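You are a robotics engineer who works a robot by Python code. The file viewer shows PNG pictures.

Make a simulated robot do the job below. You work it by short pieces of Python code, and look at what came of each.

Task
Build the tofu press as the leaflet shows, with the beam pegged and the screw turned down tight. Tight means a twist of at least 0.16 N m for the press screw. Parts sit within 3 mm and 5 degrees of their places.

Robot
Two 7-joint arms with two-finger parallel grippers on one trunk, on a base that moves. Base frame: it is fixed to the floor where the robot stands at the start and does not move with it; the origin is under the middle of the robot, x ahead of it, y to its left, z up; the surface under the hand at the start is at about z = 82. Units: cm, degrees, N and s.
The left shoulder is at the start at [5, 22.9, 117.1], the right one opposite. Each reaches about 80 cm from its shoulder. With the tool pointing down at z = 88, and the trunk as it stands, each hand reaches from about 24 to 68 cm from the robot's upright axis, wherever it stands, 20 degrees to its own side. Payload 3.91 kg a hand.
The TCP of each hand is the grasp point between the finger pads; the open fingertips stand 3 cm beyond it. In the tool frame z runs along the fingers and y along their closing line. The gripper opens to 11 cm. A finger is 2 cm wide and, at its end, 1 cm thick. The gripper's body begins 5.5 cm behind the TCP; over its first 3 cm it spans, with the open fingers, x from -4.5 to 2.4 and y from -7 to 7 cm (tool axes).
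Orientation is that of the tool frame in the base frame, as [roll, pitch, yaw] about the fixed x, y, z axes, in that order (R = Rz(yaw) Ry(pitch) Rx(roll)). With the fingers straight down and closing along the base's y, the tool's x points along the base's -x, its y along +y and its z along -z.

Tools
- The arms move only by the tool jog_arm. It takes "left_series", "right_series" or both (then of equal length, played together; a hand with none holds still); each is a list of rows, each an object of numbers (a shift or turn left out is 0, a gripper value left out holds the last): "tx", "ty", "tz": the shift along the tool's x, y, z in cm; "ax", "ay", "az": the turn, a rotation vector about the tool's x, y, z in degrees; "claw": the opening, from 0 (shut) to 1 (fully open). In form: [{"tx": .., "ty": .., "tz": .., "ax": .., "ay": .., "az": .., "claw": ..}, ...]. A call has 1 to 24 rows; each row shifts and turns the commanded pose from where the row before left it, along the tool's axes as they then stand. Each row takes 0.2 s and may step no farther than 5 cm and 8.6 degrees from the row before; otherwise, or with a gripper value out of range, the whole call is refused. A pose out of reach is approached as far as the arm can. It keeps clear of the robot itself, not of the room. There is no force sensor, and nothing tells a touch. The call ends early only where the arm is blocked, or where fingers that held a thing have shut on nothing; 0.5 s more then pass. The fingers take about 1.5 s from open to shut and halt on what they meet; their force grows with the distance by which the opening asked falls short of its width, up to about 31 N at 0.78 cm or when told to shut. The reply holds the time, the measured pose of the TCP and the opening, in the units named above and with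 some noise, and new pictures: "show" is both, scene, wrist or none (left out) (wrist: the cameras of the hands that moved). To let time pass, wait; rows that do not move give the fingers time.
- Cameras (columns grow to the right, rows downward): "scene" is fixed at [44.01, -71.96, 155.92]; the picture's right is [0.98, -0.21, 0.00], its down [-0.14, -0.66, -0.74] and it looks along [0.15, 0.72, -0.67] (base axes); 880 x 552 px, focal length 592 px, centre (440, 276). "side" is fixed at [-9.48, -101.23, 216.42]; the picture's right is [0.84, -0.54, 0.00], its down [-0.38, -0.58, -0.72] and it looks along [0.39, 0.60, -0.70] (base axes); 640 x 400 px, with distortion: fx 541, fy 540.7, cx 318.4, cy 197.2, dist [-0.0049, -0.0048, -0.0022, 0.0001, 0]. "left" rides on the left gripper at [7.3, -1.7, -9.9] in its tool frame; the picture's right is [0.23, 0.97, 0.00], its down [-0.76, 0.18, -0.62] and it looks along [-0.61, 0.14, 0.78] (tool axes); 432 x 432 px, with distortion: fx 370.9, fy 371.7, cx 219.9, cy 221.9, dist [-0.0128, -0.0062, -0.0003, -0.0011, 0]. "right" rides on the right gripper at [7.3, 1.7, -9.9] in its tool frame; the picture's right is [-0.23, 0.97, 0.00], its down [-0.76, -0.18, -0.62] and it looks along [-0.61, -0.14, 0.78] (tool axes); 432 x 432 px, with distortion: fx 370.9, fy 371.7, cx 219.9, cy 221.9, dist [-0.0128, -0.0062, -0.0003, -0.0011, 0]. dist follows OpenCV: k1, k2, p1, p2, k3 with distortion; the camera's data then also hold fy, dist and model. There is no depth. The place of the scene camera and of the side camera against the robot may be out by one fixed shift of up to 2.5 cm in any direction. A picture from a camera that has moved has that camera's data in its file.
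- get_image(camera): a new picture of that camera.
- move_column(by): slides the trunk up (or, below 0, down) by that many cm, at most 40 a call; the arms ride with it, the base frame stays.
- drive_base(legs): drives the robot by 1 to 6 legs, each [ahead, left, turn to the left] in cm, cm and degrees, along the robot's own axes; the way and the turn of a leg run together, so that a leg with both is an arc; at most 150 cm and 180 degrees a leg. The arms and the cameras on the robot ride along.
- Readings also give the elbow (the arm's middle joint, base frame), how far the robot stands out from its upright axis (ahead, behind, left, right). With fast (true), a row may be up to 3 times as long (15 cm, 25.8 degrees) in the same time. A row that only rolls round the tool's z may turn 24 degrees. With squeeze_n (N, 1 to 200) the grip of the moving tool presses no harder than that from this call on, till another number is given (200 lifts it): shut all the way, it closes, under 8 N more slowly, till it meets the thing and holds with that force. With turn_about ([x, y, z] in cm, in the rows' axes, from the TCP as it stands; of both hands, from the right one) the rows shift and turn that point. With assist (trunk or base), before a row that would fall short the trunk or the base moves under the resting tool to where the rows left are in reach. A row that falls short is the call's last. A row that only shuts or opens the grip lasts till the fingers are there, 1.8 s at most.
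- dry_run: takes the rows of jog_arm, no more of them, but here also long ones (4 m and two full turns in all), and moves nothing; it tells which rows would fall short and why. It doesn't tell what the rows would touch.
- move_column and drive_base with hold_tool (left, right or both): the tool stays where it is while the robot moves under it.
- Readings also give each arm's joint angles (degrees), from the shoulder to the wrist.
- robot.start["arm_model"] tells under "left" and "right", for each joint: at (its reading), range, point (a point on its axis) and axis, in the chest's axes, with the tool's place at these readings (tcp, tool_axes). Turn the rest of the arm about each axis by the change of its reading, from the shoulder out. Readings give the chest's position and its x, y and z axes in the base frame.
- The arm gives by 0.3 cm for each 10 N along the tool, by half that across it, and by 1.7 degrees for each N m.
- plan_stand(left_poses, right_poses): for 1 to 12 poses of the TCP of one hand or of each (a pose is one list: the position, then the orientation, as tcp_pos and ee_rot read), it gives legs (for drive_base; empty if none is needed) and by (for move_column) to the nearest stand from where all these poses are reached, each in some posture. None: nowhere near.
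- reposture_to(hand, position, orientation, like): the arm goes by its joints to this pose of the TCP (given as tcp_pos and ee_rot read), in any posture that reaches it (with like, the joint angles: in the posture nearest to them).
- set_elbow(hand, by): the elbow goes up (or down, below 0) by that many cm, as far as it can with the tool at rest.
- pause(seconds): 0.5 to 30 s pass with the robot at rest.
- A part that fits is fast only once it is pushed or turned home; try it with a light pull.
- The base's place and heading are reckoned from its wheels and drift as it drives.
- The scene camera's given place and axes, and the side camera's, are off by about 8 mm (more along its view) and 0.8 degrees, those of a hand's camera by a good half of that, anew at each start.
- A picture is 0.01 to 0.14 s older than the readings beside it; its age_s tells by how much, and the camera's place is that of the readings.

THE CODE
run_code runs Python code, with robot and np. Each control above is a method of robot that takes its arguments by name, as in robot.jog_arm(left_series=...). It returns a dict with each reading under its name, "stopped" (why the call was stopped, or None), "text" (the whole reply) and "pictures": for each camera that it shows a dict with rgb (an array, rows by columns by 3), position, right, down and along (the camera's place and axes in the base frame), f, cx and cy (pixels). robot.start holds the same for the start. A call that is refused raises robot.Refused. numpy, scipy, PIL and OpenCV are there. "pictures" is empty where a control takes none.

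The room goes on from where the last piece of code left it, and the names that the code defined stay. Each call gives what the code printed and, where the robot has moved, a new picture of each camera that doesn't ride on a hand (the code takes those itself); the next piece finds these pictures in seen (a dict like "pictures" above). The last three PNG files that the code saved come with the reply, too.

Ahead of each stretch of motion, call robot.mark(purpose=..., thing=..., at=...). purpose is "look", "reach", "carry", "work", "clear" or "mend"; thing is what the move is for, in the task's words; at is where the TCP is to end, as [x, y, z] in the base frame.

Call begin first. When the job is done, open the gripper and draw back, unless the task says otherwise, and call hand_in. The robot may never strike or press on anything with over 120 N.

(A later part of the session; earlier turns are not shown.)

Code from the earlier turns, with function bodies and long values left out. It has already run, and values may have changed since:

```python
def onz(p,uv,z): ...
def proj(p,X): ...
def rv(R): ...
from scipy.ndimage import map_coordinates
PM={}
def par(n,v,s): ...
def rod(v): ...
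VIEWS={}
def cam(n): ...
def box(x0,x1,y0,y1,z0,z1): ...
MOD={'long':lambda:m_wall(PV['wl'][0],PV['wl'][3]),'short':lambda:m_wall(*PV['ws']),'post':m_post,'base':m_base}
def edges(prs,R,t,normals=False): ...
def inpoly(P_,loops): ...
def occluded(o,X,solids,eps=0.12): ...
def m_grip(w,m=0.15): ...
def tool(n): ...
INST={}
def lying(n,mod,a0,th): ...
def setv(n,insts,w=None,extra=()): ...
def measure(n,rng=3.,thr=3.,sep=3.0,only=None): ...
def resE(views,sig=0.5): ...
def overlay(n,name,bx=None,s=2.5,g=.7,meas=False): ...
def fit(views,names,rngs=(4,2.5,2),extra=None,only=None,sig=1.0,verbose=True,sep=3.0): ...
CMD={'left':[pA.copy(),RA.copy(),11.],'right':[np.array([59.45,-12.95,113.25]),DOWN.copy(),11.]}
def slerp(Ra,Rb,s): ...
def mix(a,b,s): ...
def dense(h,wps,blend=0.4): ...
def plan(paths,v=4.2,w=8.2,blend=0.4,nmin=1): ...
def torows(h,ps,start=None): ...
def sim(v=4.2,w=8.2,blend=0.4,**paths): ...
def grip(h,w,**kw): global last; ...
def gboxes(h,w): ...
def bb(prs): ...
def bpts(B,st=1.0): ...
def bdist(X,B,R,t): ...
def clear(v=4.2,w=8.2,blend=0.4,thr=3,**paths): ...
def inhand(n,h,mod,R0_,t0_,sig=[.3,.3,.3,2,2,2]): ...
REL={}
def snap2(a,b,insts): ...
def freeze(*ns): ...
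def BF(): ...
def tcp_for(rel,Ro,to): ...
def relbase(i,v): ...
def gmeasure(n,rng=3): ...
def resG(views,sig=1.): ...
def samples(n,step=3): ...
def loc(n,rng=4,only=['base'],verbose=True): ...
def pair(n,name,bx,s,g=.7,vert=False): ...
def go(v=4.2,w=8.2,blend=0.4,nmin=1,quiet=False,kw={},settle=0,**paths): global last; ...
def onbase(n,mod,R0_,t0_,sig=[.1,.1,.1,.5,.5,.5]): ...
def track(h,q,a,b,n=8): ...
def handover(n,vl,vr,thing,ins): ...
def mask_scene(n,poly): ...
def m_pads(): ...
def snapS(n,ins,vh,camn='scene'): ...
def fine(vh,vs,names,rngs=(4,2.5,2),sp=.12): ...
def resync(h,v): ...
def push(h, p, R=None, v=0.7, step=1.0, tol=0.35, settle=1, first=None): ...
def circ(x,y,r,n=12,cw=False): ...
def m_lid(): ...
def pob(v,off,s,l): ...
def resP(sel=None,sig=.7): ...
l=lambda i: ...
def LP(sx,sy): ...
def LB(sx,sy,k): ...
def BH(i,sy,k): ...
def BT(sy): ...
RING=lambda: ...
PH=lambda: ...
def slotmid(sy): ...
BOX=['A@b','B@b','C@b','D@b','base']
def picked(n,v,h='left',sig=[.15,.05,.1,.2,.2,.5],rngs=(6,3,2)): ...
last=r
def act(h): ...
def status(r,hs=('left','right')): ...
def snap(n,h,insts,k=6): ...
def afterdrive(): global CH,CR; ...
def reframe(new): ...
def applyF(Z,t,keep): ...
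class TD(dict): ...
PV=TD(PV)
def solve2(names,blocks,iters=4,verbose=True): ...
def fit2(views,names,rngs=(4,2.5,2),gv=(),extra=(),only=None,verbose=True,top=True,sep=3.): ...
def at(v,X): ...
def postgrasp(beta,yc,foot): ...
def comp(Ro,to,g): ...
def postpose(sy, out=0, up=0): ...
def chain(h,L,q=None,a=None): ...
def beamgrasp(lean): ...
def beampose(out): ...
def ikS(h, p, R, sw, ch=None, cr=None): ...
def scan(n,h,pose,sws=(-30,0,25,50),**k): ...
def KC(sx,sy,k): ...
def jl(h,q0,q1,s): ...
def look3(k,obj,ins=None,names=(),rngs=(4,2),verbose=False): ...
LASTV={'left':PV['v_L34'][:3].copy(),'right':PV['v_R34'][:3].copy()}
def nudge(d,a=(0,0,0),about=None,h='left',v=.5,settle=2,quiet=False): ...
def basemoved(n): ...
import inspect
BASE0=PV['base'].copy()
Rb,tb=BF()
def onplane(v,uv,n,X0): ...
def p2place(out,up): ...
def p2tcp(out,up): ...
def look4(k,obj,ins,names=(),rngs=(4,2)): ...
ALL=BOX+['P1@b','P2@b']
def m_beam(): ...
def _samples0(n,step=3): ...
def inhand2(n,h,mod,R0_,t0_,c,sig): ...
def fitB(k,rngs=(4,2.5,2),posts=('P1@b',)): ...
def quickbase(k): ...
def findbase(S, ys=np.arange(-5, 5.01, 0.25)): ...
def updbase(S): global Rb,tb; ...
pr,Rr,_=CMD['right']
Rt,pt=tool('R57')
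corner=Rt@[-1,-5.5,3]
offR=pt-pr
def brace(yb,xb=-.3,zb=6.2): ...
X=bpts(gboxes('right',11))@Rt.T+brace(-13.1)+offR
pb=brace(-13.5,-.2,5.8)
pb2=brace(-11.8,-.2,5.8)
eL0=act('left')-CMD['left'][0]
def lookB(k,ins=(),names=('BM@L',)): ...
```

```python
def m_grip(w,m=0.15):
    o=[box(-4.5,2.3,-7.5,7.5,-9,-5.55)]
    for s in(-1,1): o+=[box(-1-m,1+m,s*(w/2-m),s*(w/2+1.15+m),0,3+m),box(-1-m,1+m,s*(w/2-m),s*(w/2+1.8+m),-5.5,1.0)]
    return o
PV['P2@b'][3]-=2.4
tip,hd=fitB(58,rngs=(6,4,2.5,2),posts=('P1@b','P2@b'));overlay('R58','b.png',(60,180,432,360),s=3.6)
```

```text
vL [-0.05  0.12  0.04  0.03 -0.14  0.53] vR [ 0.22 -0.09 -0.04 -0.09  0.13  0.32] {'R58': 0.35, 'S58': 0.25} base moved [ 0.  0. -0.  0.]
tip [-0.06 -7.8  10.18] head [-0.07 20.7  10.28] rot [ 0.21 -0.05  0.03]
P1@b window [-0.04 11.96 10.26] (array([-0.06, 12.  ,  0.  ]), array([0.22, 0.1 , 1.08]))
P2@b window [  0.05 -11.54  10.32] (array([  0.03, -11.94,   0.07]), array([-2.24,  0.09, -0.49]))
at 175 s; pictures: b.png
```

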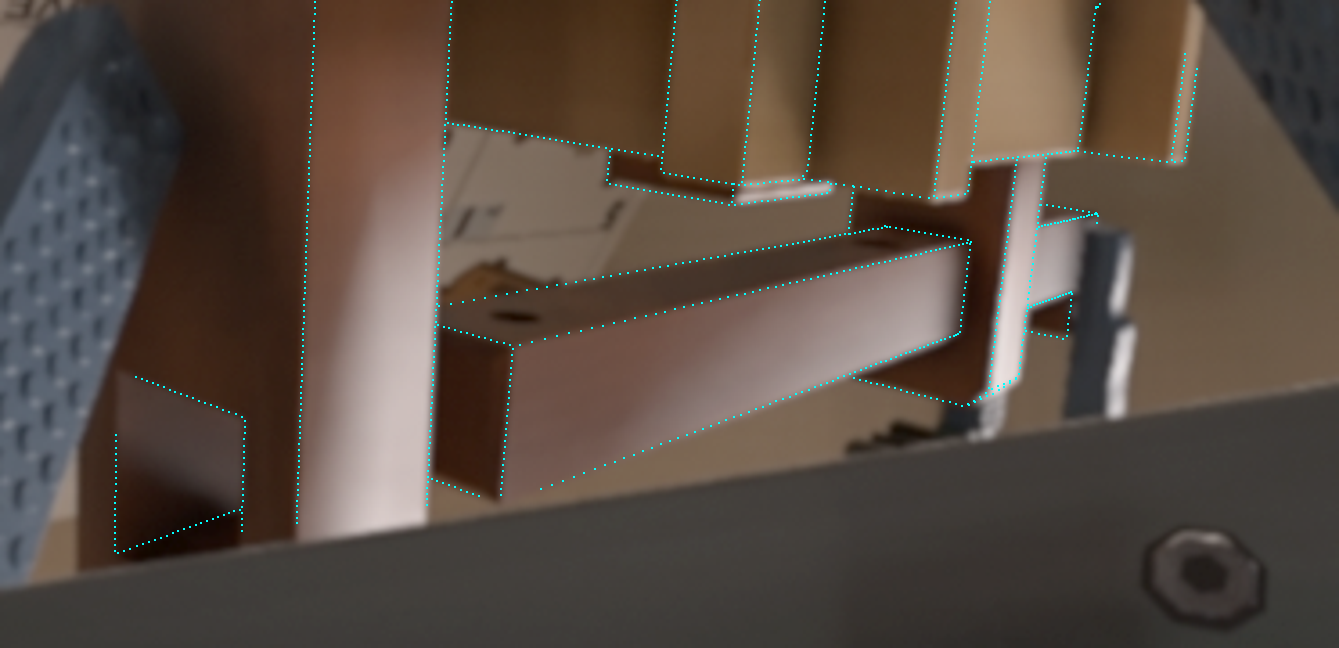

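```python
p=CMD['right'][0].copy()
ok=push('right',p+Rb@[0,2.1,0],v=.6,step=1.05,tol=.3,settle=0)
if ok: go(right=[(CMD['right'][0]+Rb@[0,-.42,0],Rr)],v=.3,settle=1)
lookB(59,ALL);print(updbase('S59'),PV['base']-BASE0,'left gave',act('left')-CMD['left'][0]-eL0)
PV['P2@b'][3]+=2.0;PV['v_R59']=PV['v_R58'].copy()
tip,hd=fitB(59,rngs=(6,4,2.5,2),posts=('P1@b','P2@b'));overlay('R59','b.png',s=2.5);pair('S59','a.png',(360,280,520,552),3.5)
```

```text
1.05 lag 0.09 [-0.03 -0.08 -0.04] [ 0.27 -0.03 -0.08]
2.1 lag 0.12 [-0.01 -0.11  0.03] [ 0.17 -0.   -0.08]
right p [ 44.45 -39.84  90.2 ] err [ 0.21 -0.24 -0.13] fk err [ 0.04 -0.12 -0.04] rot err [0.28 0.03 0.3 ] w 10.93 
   q [88.3, 102.8, -124.9, 123.8, -35.8, 24.3, 69.3] elbow [7.21, -55.19, 116.07]
t 177.7 chest [19.06, -3.03, 117.01] stopped None
[ 0.2   2.01 -0.   -0.16] [-0.05 -1.16 -0.   -0.13] left gave [ 0.02 -0.02 -0.01]
vL [-0.03  0.14  0.05  0.04 -0.23  0.49] vR [ 0.15 -0.05  0.02 -0.19  0.04  0.26] {'R59': 0.31, 'S59': 0.26} base moved [-0. -0. -0. -0.]
tip [ 0.02 -9.79 10.16] head [-0.06 18.71 10.29] rot [ 0.26 -0.15  0.17]
P1@b window [-0.03 12.02 10.25] (array([-0.02, 12.01, -0.  ]), array([-0.06, -0.04,  1.32]))
P2@b window [  0.03 -11.92  10.29] (array([  0.02, -11.94,   0.03]), array([-0.12,  0.09, -0.58]))
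at 178 s; pictures: scene, side, b.png, a.png
```

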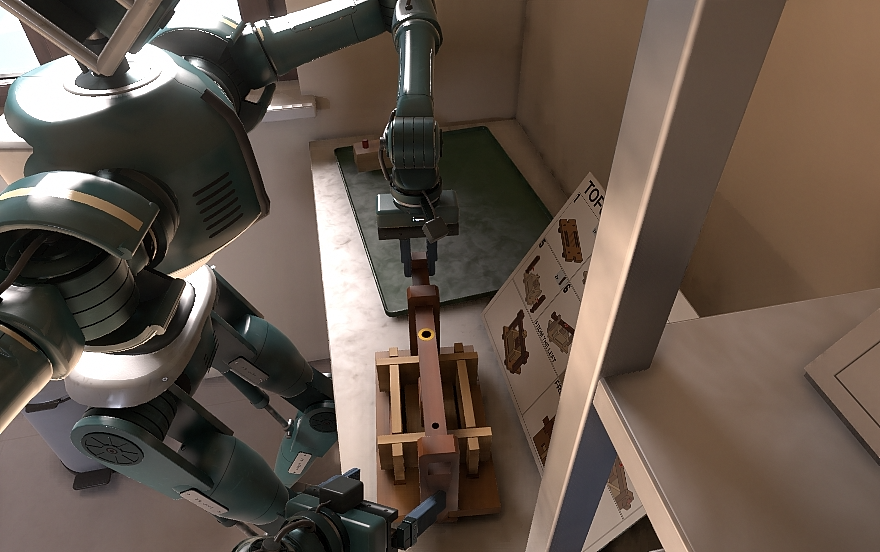

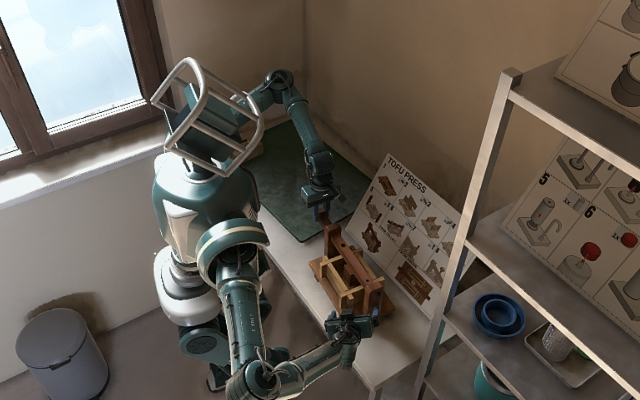

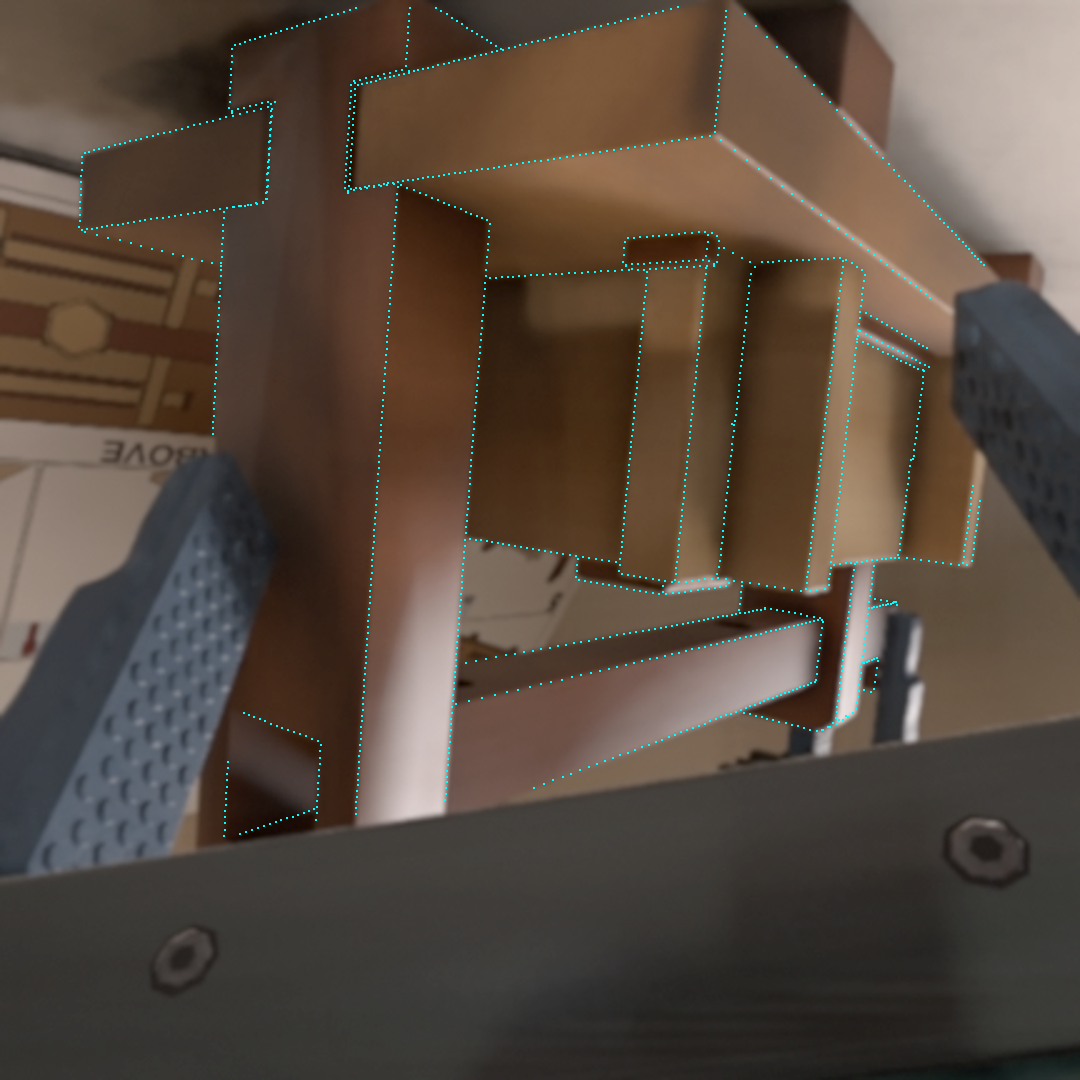

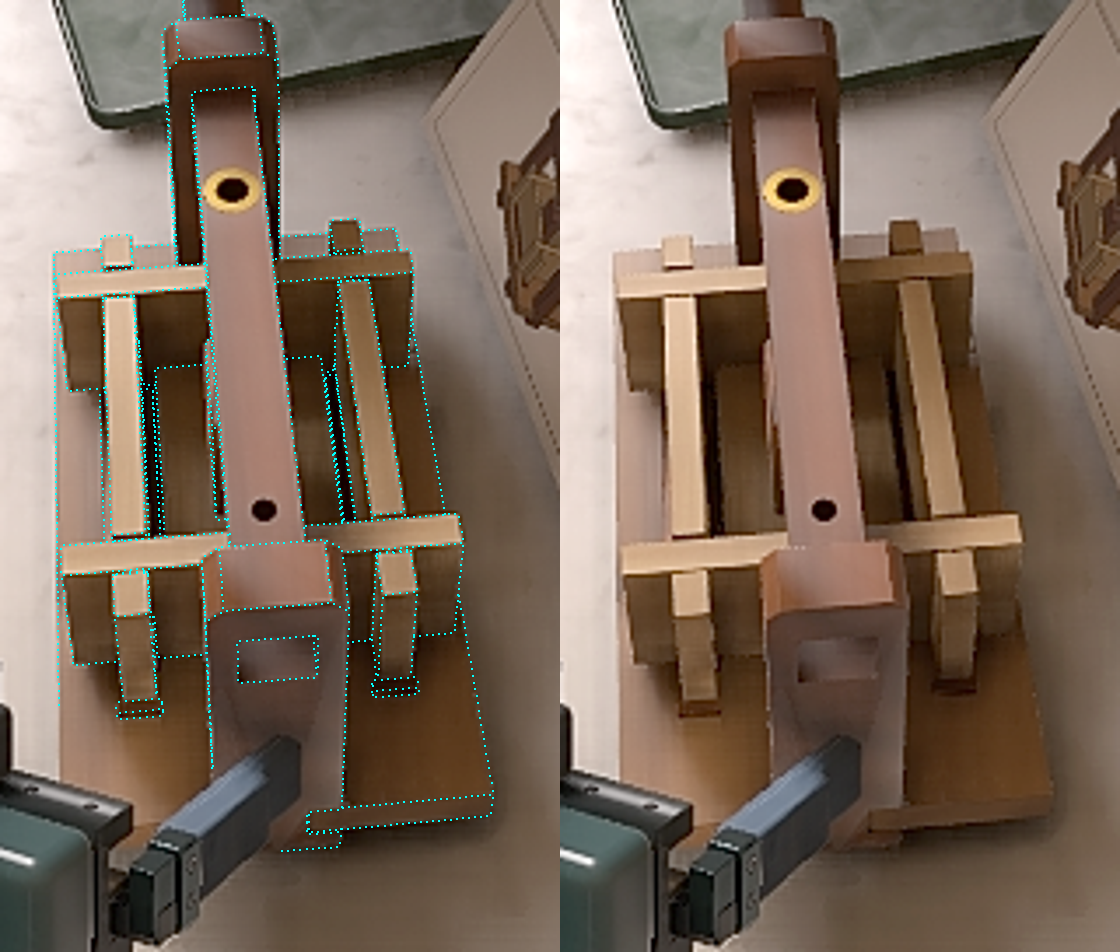

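```python
pe,_=tcp_for(REL['BM@L'](),*beampose(0))
robot.mark(purpose='work',thing='slide the beam through the posts',at=pe.tolist())
win=tb+Rb@[0,12,10.3]
nudge([0,-.82,.01],(-.25,0,0),about=win,v=.3,settle=2)
def LB(k,prev,**kw):
    lookB(k,ALL);print('base',updbase(f'S{k}'),PV['base']-BASE0);PV[f'v_R{k}']=PV[f'v_R{prev}'].copy()
    return fitB(k,posts=('P1@b','P2@b'),**kw)
tip,hd=LB(60,59);pair('R60','b.png',(70,230,350,350),4.5,vert=True);pair('S60','a.png',(405,400,470,490),9)
```

```text
left p [54.54 -8.61 97.69] err [-0.07 -0.07 -0.07] fk err [-0.06 -0.08 -0.09] rot err [-0.06  0.11 -0.07] w 2.34 
   q [105.6, 18.7, -106.7, 112.4, -80.4, 74.0, 5.4] elbow [58.83, 19.96, 124.57]
t 179.2 chest [19.07, -3.02, 117.0] stopped None
base [-0. -0. -0. -0.] [-0.05 -1.17 -0.   -0.13]
vL [ 0.03  0.1   0.02  0.07 -0.21  0.41] vR [ 0.14 -0.04 -0.01 -0.2   0.03  0.27] {'R60': 0.31, 'S60': 0.27} base moved [-0. -0. -0.  0.]
tip [  0.05 -10.54  10.25] head [-0.03 17.96 10.26] rot [ 0.02 -0.26  0.15]
P1@b window [-0.04 12.01 10.25] (array([-0.02, 12.01, -0.01]), array([-0.02, -0.08,  1.35]))
P2@b window [  0.03 -11.93  10.29] (array([  0.  , -11.96,   0.04]), array([-0.17,  0.15, -0.57]))
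at 179 s; pictures: scene, side, b.png, a.png
```

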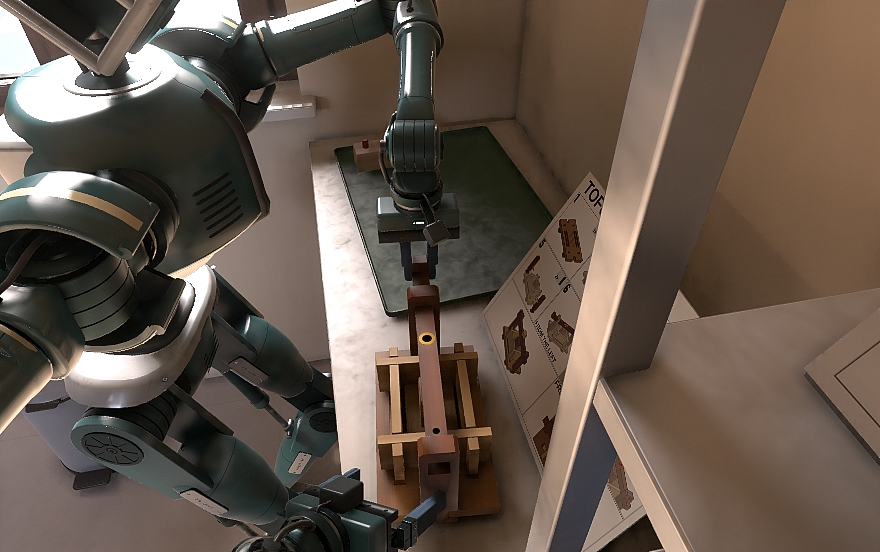

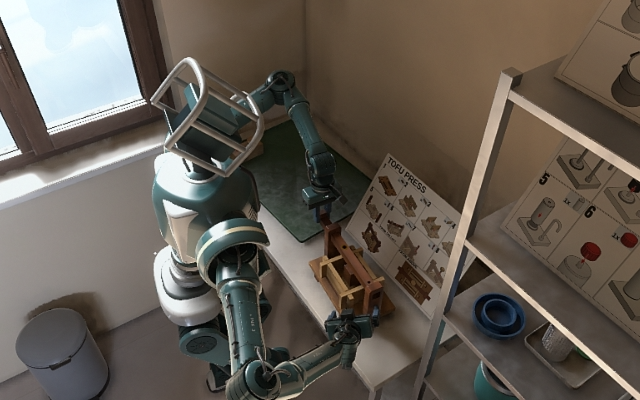

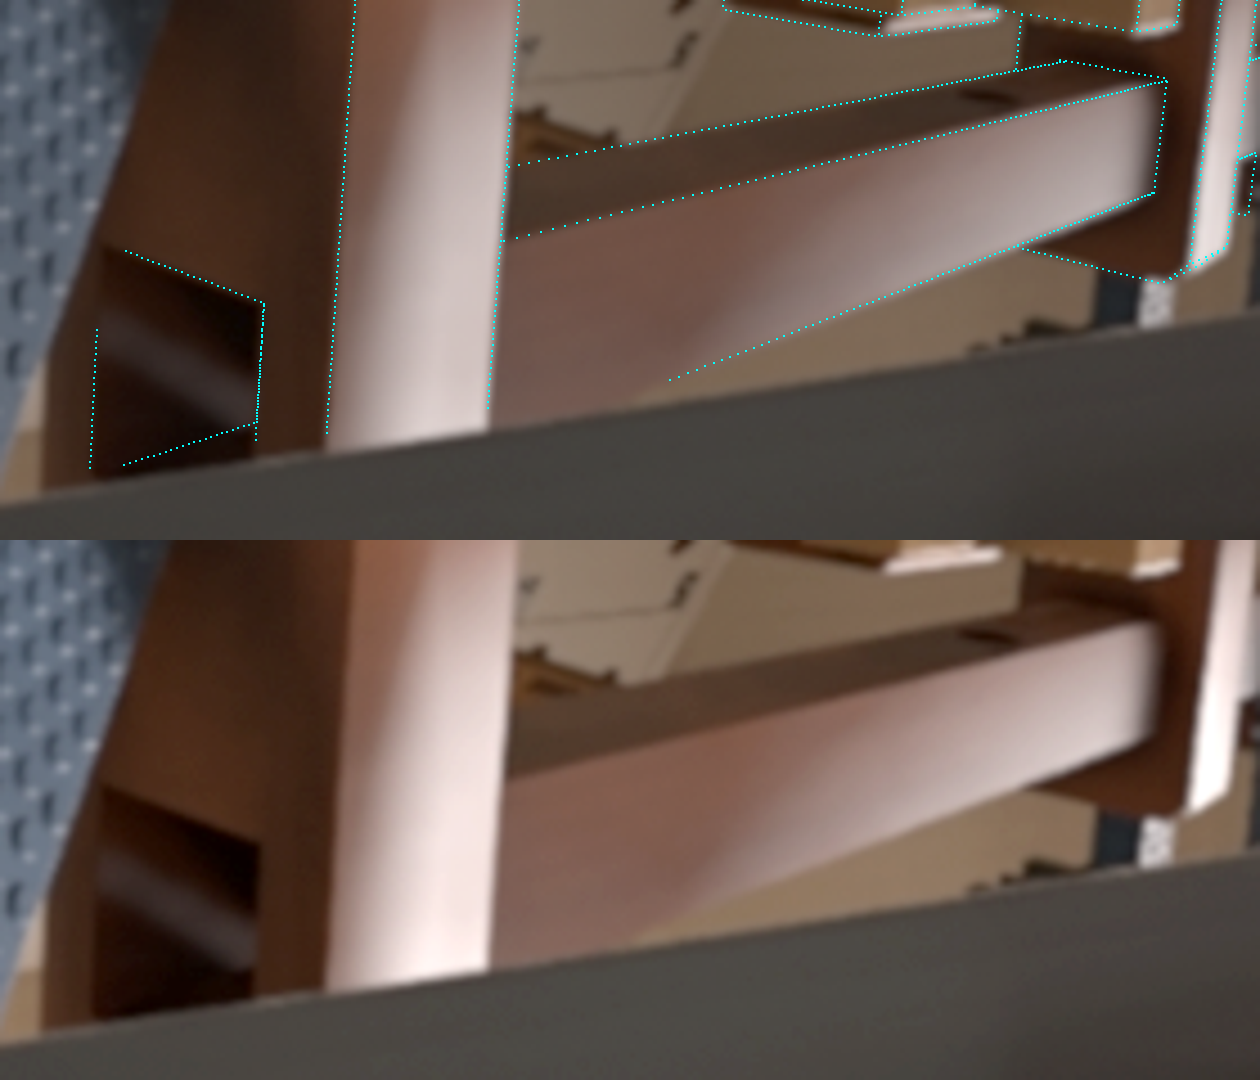

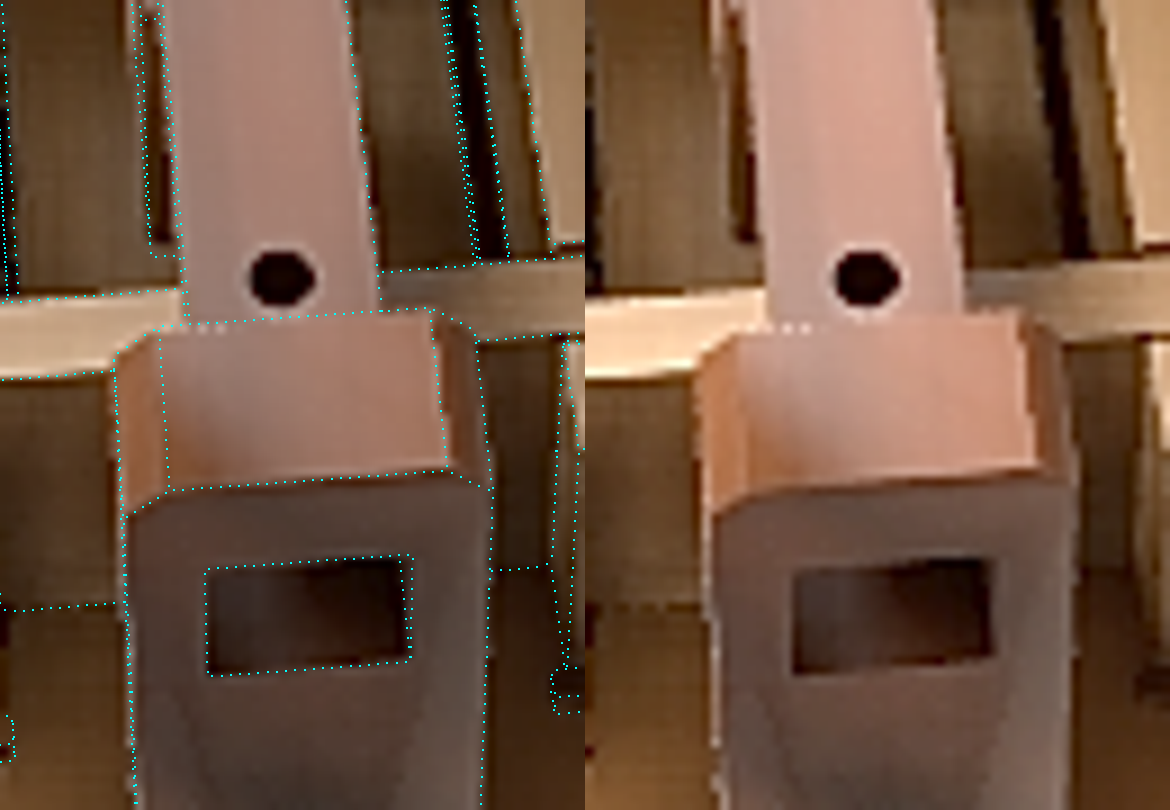

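```python
nudge([-.015,-.72,.015],v=.2,settle=2)
tip,hd=LB(61,60);pair('R61','b.png',(70,230,350,350),4.5,vert=True)
```

```text
left p [54.55 -9.49 97.63] err [ 0.04 -0.23 -0.14] fk err [-0.05 -0.13 -0.04] rot err [-0.06  0.11  0.03] w 2.34 
   q [105.4, 17.4, -106.3, 111.3, -80.2, 74.1, 5.8] elbow [58.73, 19.37, 124.52]
t 180.8 chest [19.06, -3.02, 117.01] stopped None
base [-0. -0. -0. -0.] [-0.05 -1.17 -0.   -0.13]
vL [-0.02  0.08  0.02  0.06 -0.17  0.42] vR [ 0.15 -0.06  0.01 -0.2   0.01  0.26] {'R61': 0.3, 'S61': 0.27} base moved [ 0.  0. -0. -0.]
tip [  0.02 -11.32  10.32] head [-0.06 17.18 10.31] rot [-0.01 -0.19  0.16]
P1@b window [-0.04 11.79 10.26] (array([-0.03, 12.  ,  0.01]), array([ 1.17, -0.08,  1.32]))
P2@b window [  0.03 -11.92  10.29] (array([ -0.  , -11.96,   0.04]), array([-0.17,  0.14, -0.56]))
at 181 s; pictures: scene, side, b.png
```

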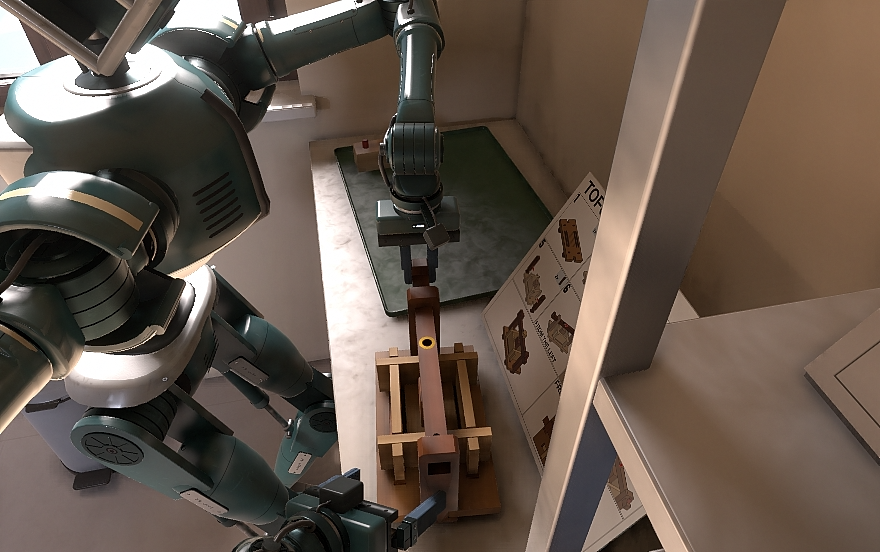

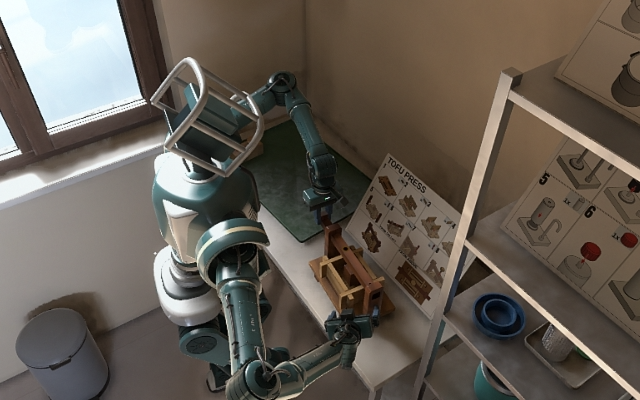

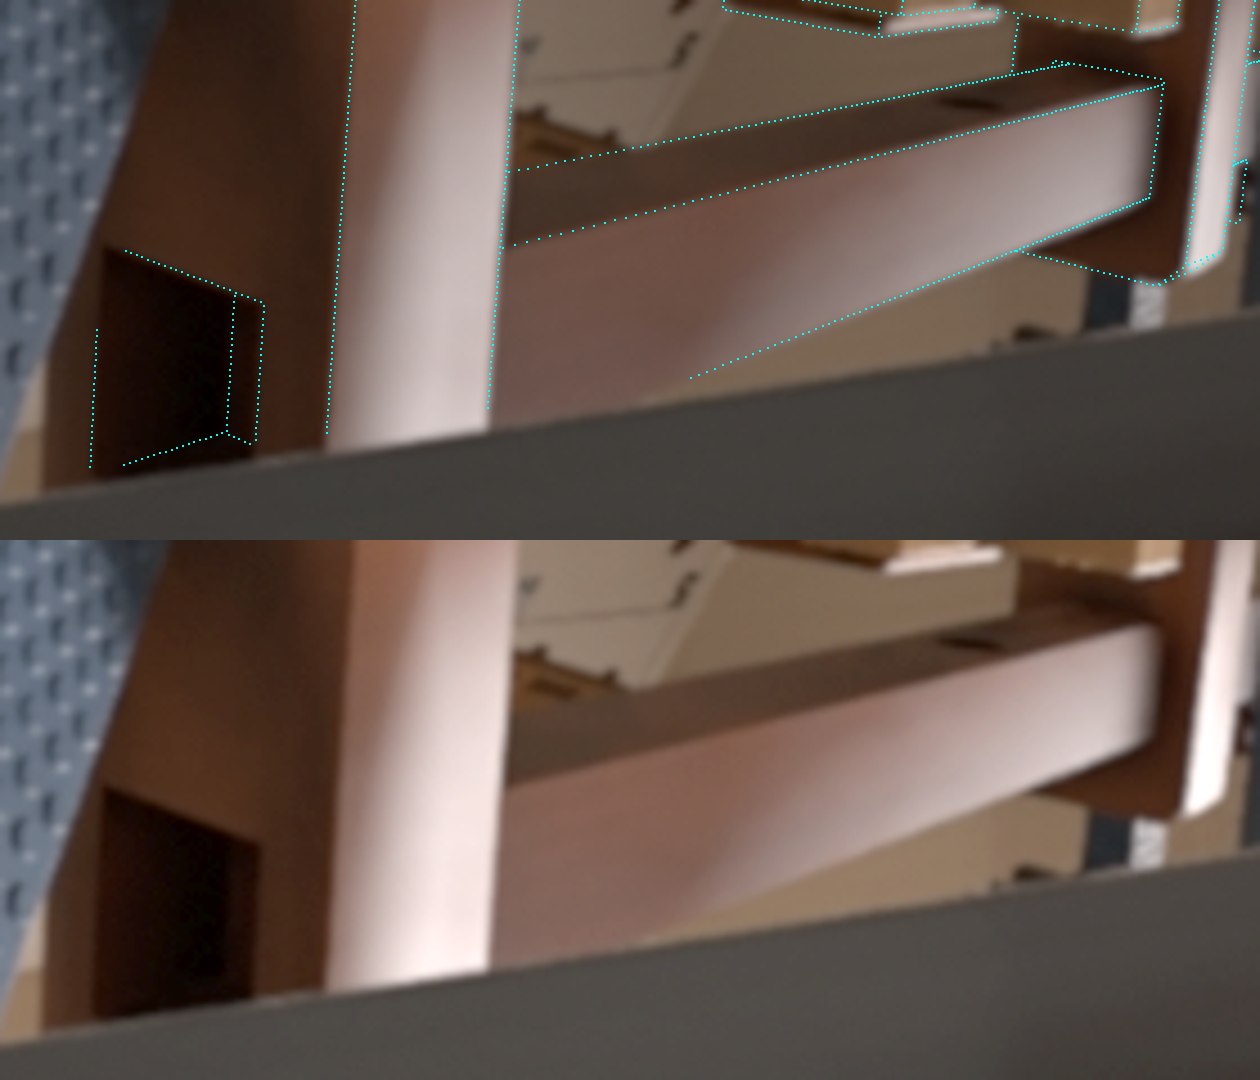

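```python
p,R,_=CMD['left'];Q=Rb@rod([.15,0,0])@Rb.T
go(left=[(win+Q@(p-win)+Rb@[0,-.6,-.04],Q@R)],v=.3,quiet=True)
ok=push('left',CMD['left'][0]+Rb@[0,-1.6,0],v=.6,step=.8,tol=.25,settle=1)
tip,hd=LB(62,61);pair('R62','b.png',(50,230,350,350),4.2,vert=True)
```

```text
0.8 lag -0.01 [-0.03 -0.   -0.04] [-0.11  0.12  0.03]
1.6 lag -0.07 [-0.03 -0.06 -0.03] [0.09 0.09 0.03]
base [-0.    0.   -0.   -0.01] [-0.05 -1.17 -0.   -0.14]
vL [-0.03  0.04  0.03  0.04 -0.21  0.42] vR [ 0.15 -0.02  0.02 -0.2   0.02  0.27] {'R62': 0.28, 'S62': 0.27} base moved [-0. -0. -0. -0.]
tip [  0.04 -13.53  10.24] head [-0.09 14.97 10.31] rot [ 0.15 -0.35  0.26]
P1@b window [-0.07 11.77 10.28] (array([-0.02, 12.  ,  0.03]), array([ 1.27, -0.3 ,  1.71]))
P2@b window [  0.04 -11.91  10.28] (array([  0.03, -11.93,   0.02]), array([-0.12,  0.07, -0.54]))
at 184 s; pictures: scene, side, b.png
```

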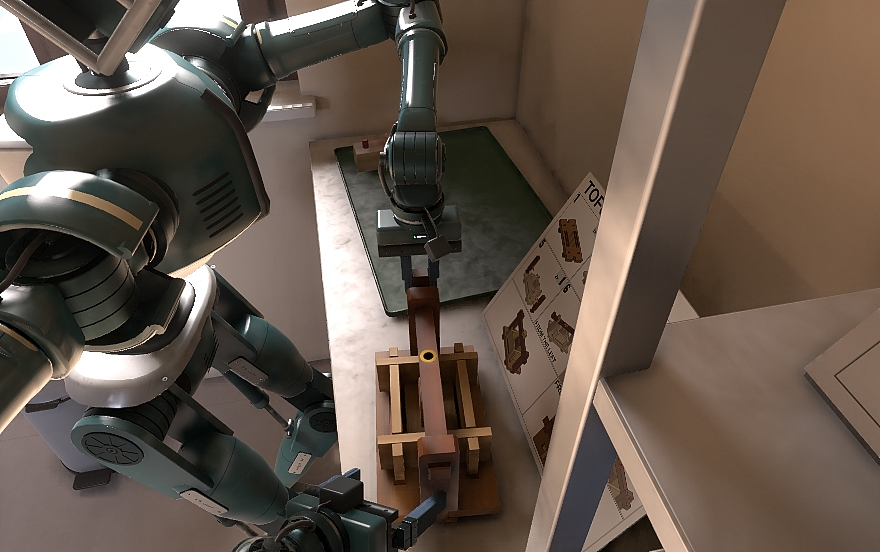

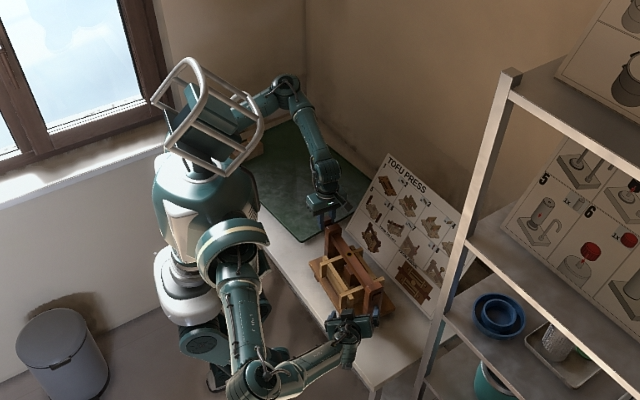

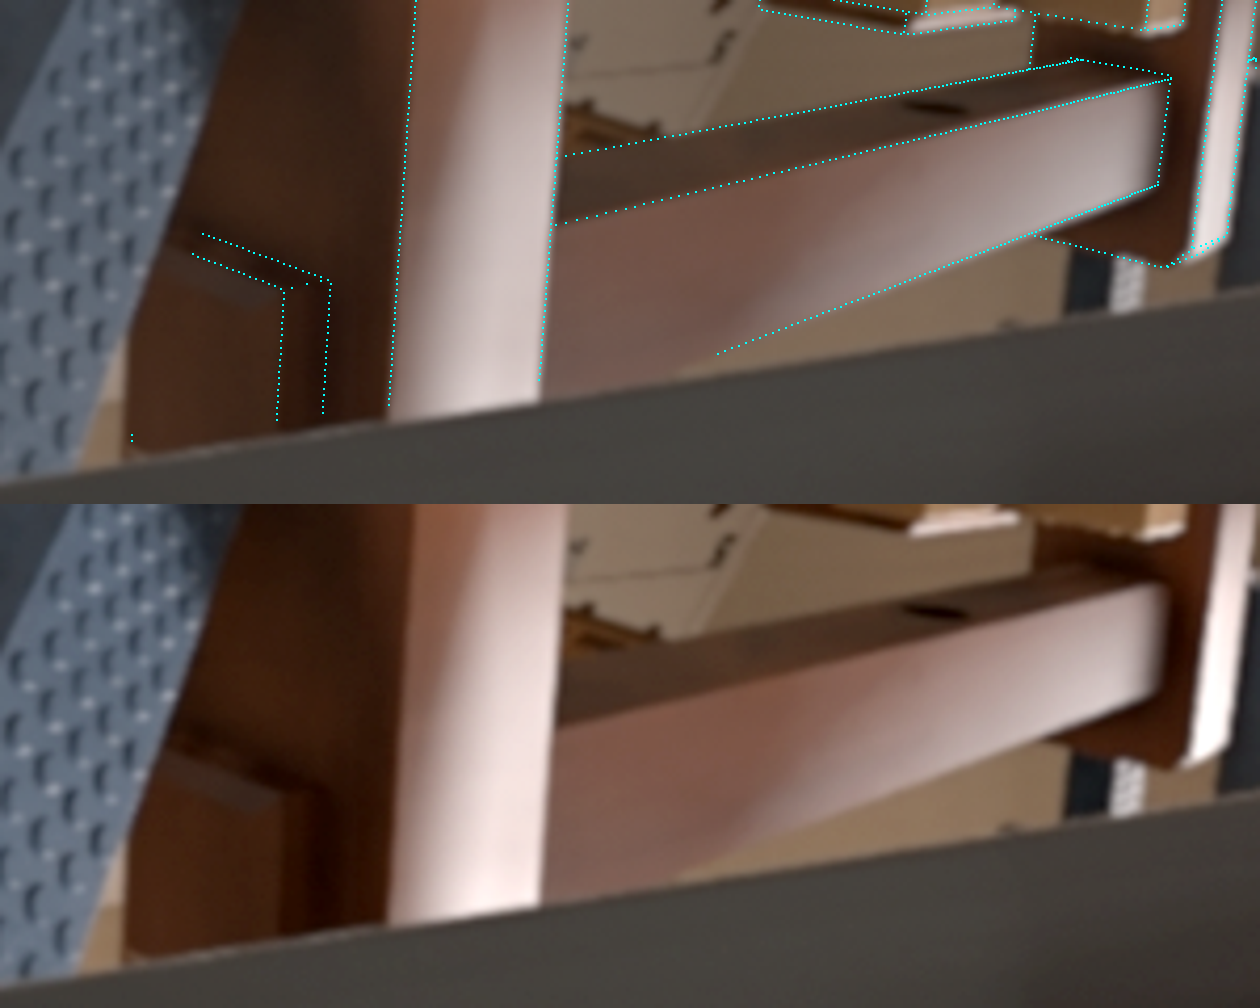

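```python
ok=push('left',CMD['left'][0]+Rb@[0.02,-1.95,0],v=.6,step=1.,tol=.25,settle=1)
tip,hd=LB(63,62);pair('S63','a.png',(370,250,510,530),3.6)
VIEWS['L63']['insts']=ALL+['BM@L'];overlay('L63','b.png',s=2.3);overlay('R63','c.png',s=2.3)
```

```text
1.0 lag 0.08 [-0.03  0.08 -0.08] [-0.2   0.13  0.03]
1.95 lag 0.28 [0.04 0.28 0.01] [-0.02  0.01  0.03]
base [-0. -0. -0. -0.] [-0.05 -1.17 -0.   -0.14]
vL [-0.05 -0.11  0.03  0.04 -0.24  0.34] vR [ 0.13  0.01  0.04 -0.21  0.03  0.27] {'R63': 0.28, 'S63': 0.27} base moved [-0.  0. -0. -0.]
tip [  0.04 -15.38  10.22] head [-0.08 13.11 10.32] rot [ 0.2  -0.29  0.24]
P1@b window [-0.07 11.62 10.28] (array([-0.04, 12.02,  0.03]), array([ 2.2 , -0.22,  1.55]))
P2@b window [  0.04 -11.92  10.28] (array([  0.04, -11.93,   0.02]), array([-0.07,  0.02, -0.56]))
at 186 s; pictures: scene, side, a.png, b.png, c.png
```

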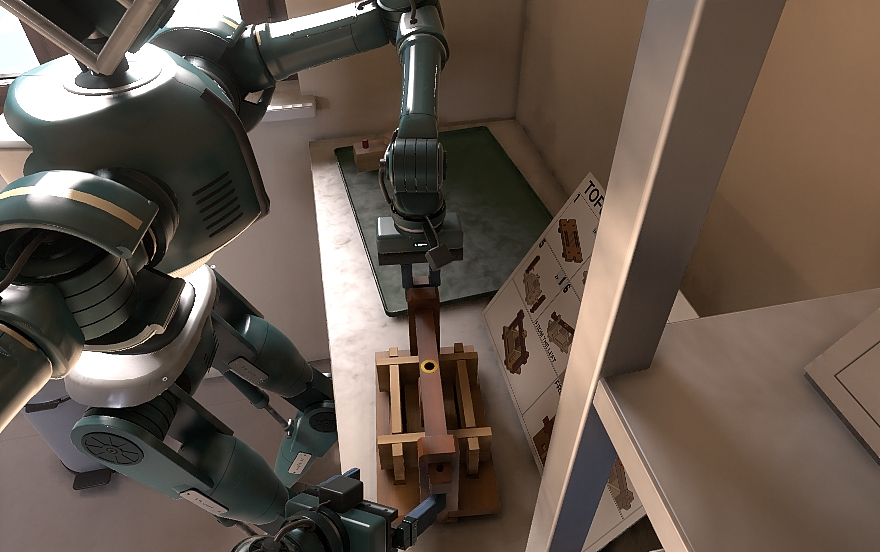

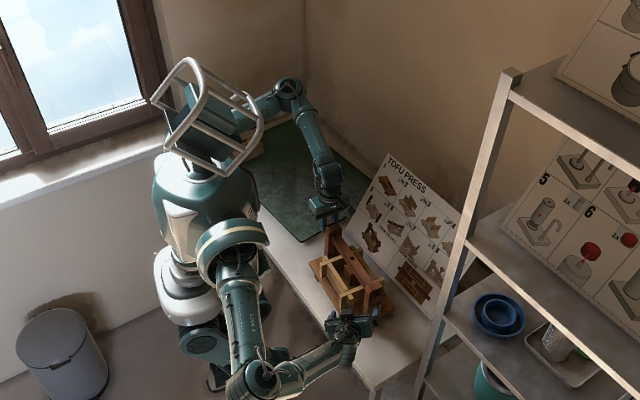

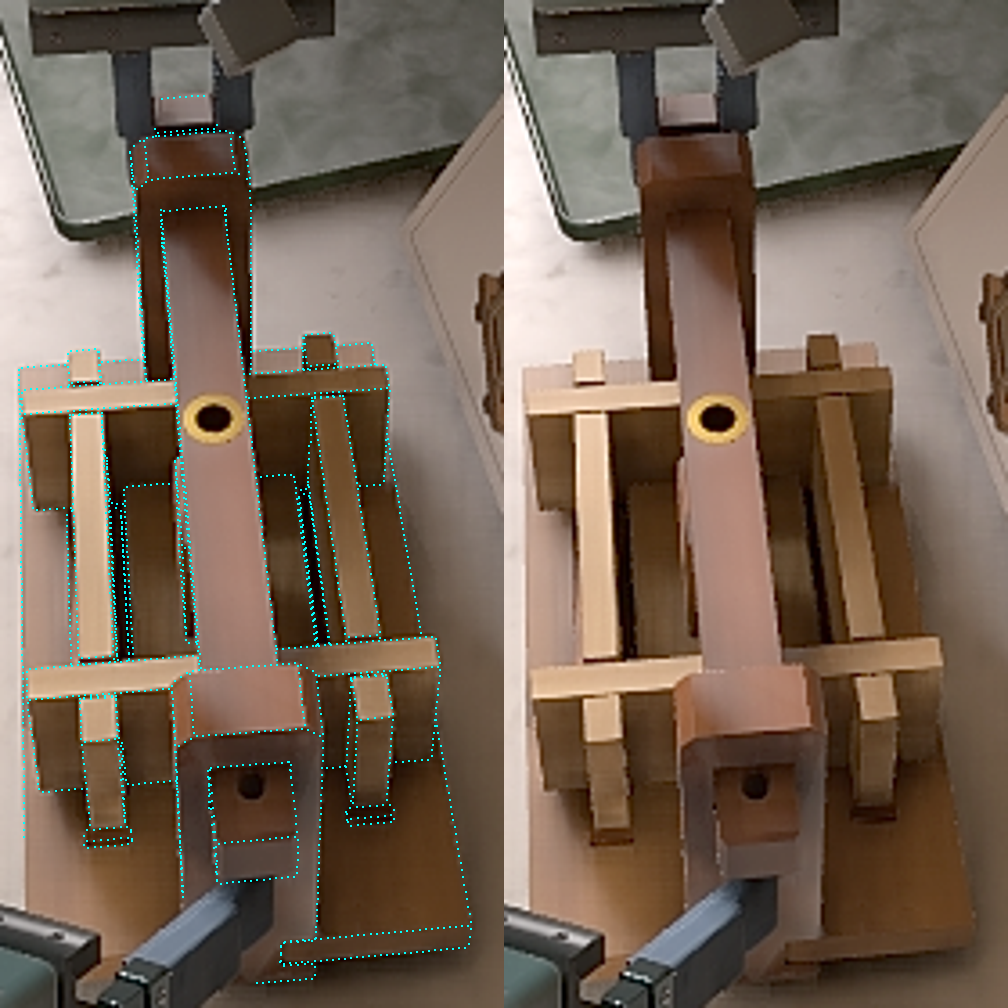

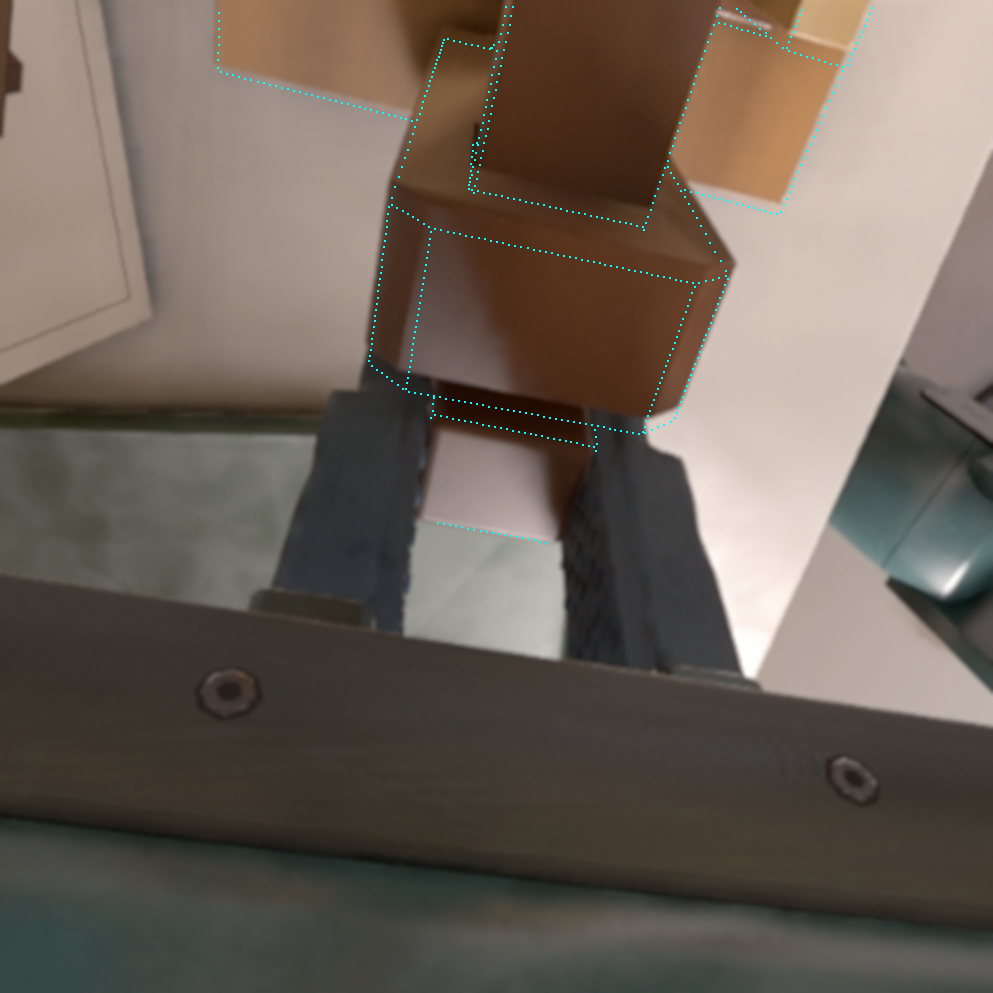

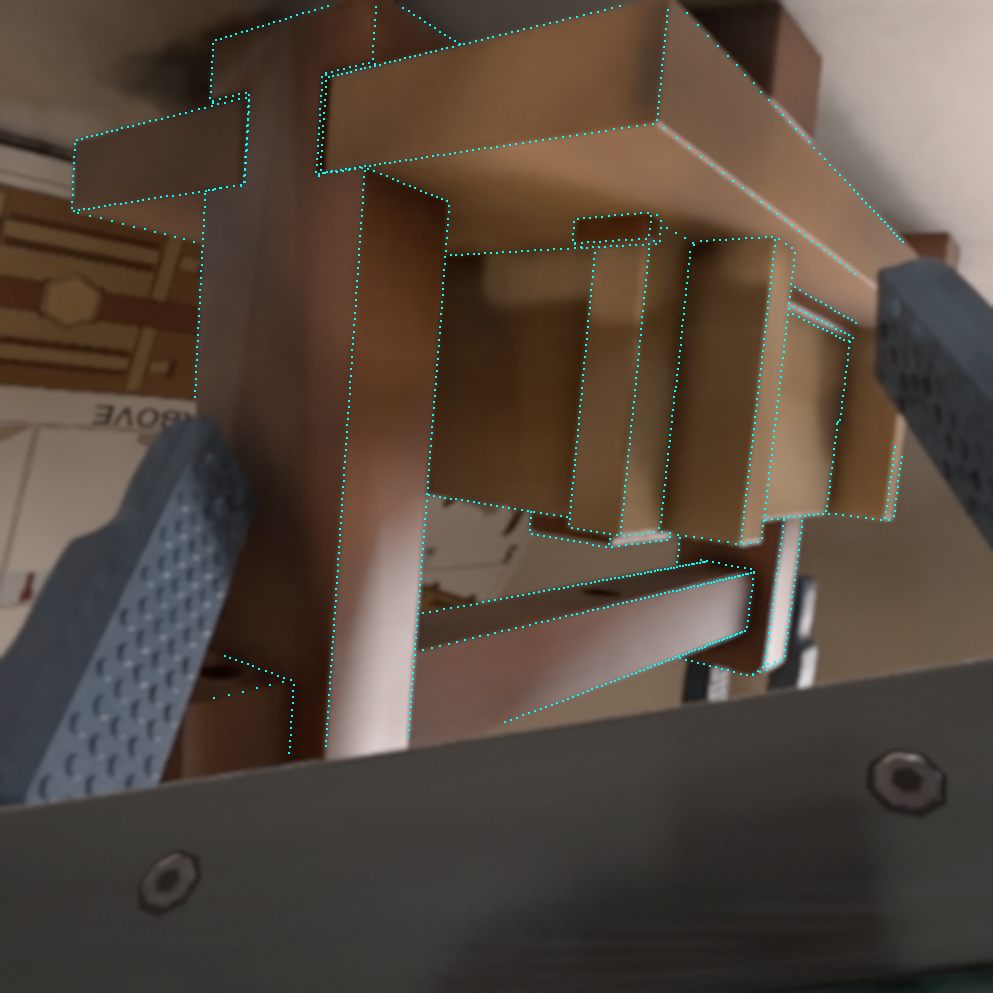

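```python
def blob(v,X,r=5,dark=True):
    c=cam(v);u=proj(c,X);g=VIEWS[v]['p']['rgb'].astype(float).mean(2)
    for it in range(4):
        yy,xx=np.mgrid[int(u[1])-r-2:int(u[1])+r+3,int(u[0])-r-2:int(u[0])+r+3];m=np.hypot(xx-u[0],yy-u[1])<=r;a=g[yy,xx]
        lo,hi=a[m].min(),np.percentile(a[m],75);w=np.clip((lo+.75*(hi-lo)-a)/(.5*(hi-lo)),0,1)*m;u=np.array([(w*xx).sum(),(w*yy).sum()])/w.sum()
    return u,w.sum()
def holes(S,zt=11.48):
    o=[]
    for y,r in((0,6),(-14.0,5)):
        u,A=blob(S,tb+Rb@[0,y,zt],r);o.append(Rb.T@(onz(cam(S),u,tb[2]+zt)-tb))
    return o
print(holes('S63'))
for k,yy in((53,30.1),(56,15.9)):
    pass
# nut to tip and nut to head from the free-hanging beam pictures
for k in(53,56,57,58):
    R,t=INST['BM@L'][1](f'L{k}');o=[]
    for x,r in((0,4 if k<56 else 5),(14.06,4)):
        X=t+R@[x,0,1.2];u,A=blob(f'S{k}',X,r);c=cam(f'S{k}');d=np.linalg.norm(X-c['position']);se=(c['position'][2]-X[2])/d
        o.append((R.T@(onz(c,u,X[2])-t),round(2*np.sqrt(A/np.pi/se)*d/592,2)))
    print(k,o)
VIEWS['L63b']=dict(VIEWS['L63']);VIEWS['L63b']['insts']=ALL;VIEWS['L63b']['extra']=[(MOD['beam'](),*INST['BM@L'][1]('L63'))];par('v_L63b',[0,.12,0,0,0,0],[.15,.15,.15,.1,.1,.1])
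fit2(['L63b'],['v_L63b'],rngs=(6,4,2),top=False);Rt,pt=tool('L63b');R,t=REL['BM@L']();print('head face by left camera',Rb.T@(pt+Rt@(t+R@[-PV['bm'][3],0,0])-tb))
```

```text
[array([-0.04,  0.26, 11.48]), array([  0.04, -13.66,  11.48])]
53 [(array([0.05, 0.01, 1.2 ]), np.float64(1.26)), (array([13.99,  0.03,  1.2 ]), np.float64(0.81))]
56 [(array([0.05, 0.  , 1.2 ]), np.float64(1.25)), (array([13.96, -0.01,  1.2 ]), np.float64(0.83))]
57 [(array([-0.02,  0.01,  1.2 ]), np.float64(1.2)), (array([13.95, -0.01,  1.2 ]), np.float64(0.84))]
58 [(array([0.01, 0.02, 1.2 ]), np.float64(1.23)), (array([13.95, -0.02,  1.2 ]), np.float64(0.84))]
v_L63b [-0.01  0.24 -0.06 -0.2   0.11  0.09] +- [0.01 0.01 0.01 0.04 0.04 0.06]
{'L63b': (330, 0.6)}
head face by left camera [-0.12 13.41 10.2 ]
at 186 s; pictures: none, as the robot has not moved
```

```python
PV['bm'][7]=PM['bm'][7]=13.95
nudge([.04,-.62,-.05],v=.3,settle=1,quiet=True)
snap('Q','scene',ALL,4);print(holes('Q'))
nudge([0,.36,0],(-.1,0,0),about=win,v=.2,settle=1)
lookB(64,ALL);print(holes('S64'),updbase('S64'));PV['v_R64']=PV['v_R63'].copy();LASTV['LB'][1]=.12
tip,hd=fitB(64,posts=('P1@b','P2@b'));overlay('L64','b.png',s=2.3)
```

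```text
[array([-0.01, -0.49, 11.48]), array([  0.04, -14.44,  11.48])]
left p [ 53.94 -13.69  97.63] err [-0.09 -0.05 -0.06] fk err [-0.12 -0.07 -0.01] rot err [-0.02  0.01  0.03] w 2.34 
   q [104.8, 9.2, -105.5, 104.0, -78.6, 74.3, 6.5] elbow [58.84, 14.9, 124.4]
t 188.7 chest [19.05, -3.02, 117.05] stopped None
[array([-0.02, -0.27, 11.48]), array([  0.02, -14.19,  11.48])] [-0.   -0.   -0.    0.02]
vL [-0.02  0.02  0.02  0.09 -0.29  0.45] vR [ 0.14 -0.04  0.02 -0.2   0.01  0.26] {'R64': 0.27, 'S64': 0.28} base moved [-0. -0. -0.  0.]
tip [  0.05 -15.74  10.24] head [-0.08 12.76 10.27] rot [ 0.06 -0.31  0.26]
P1@b window [-0.07 11.83 10.26] (array([-0.04, 12.02,  0.  ]), array([ 1.07, -0.16,  1.52]))
P2@b window [  0.04 -11.91  10.27] (array([  0.04, -11.93,   0.02]), array([-0.09,  0.03, -0.56]))
at 189 s; pictures: scene, side, b.png
```

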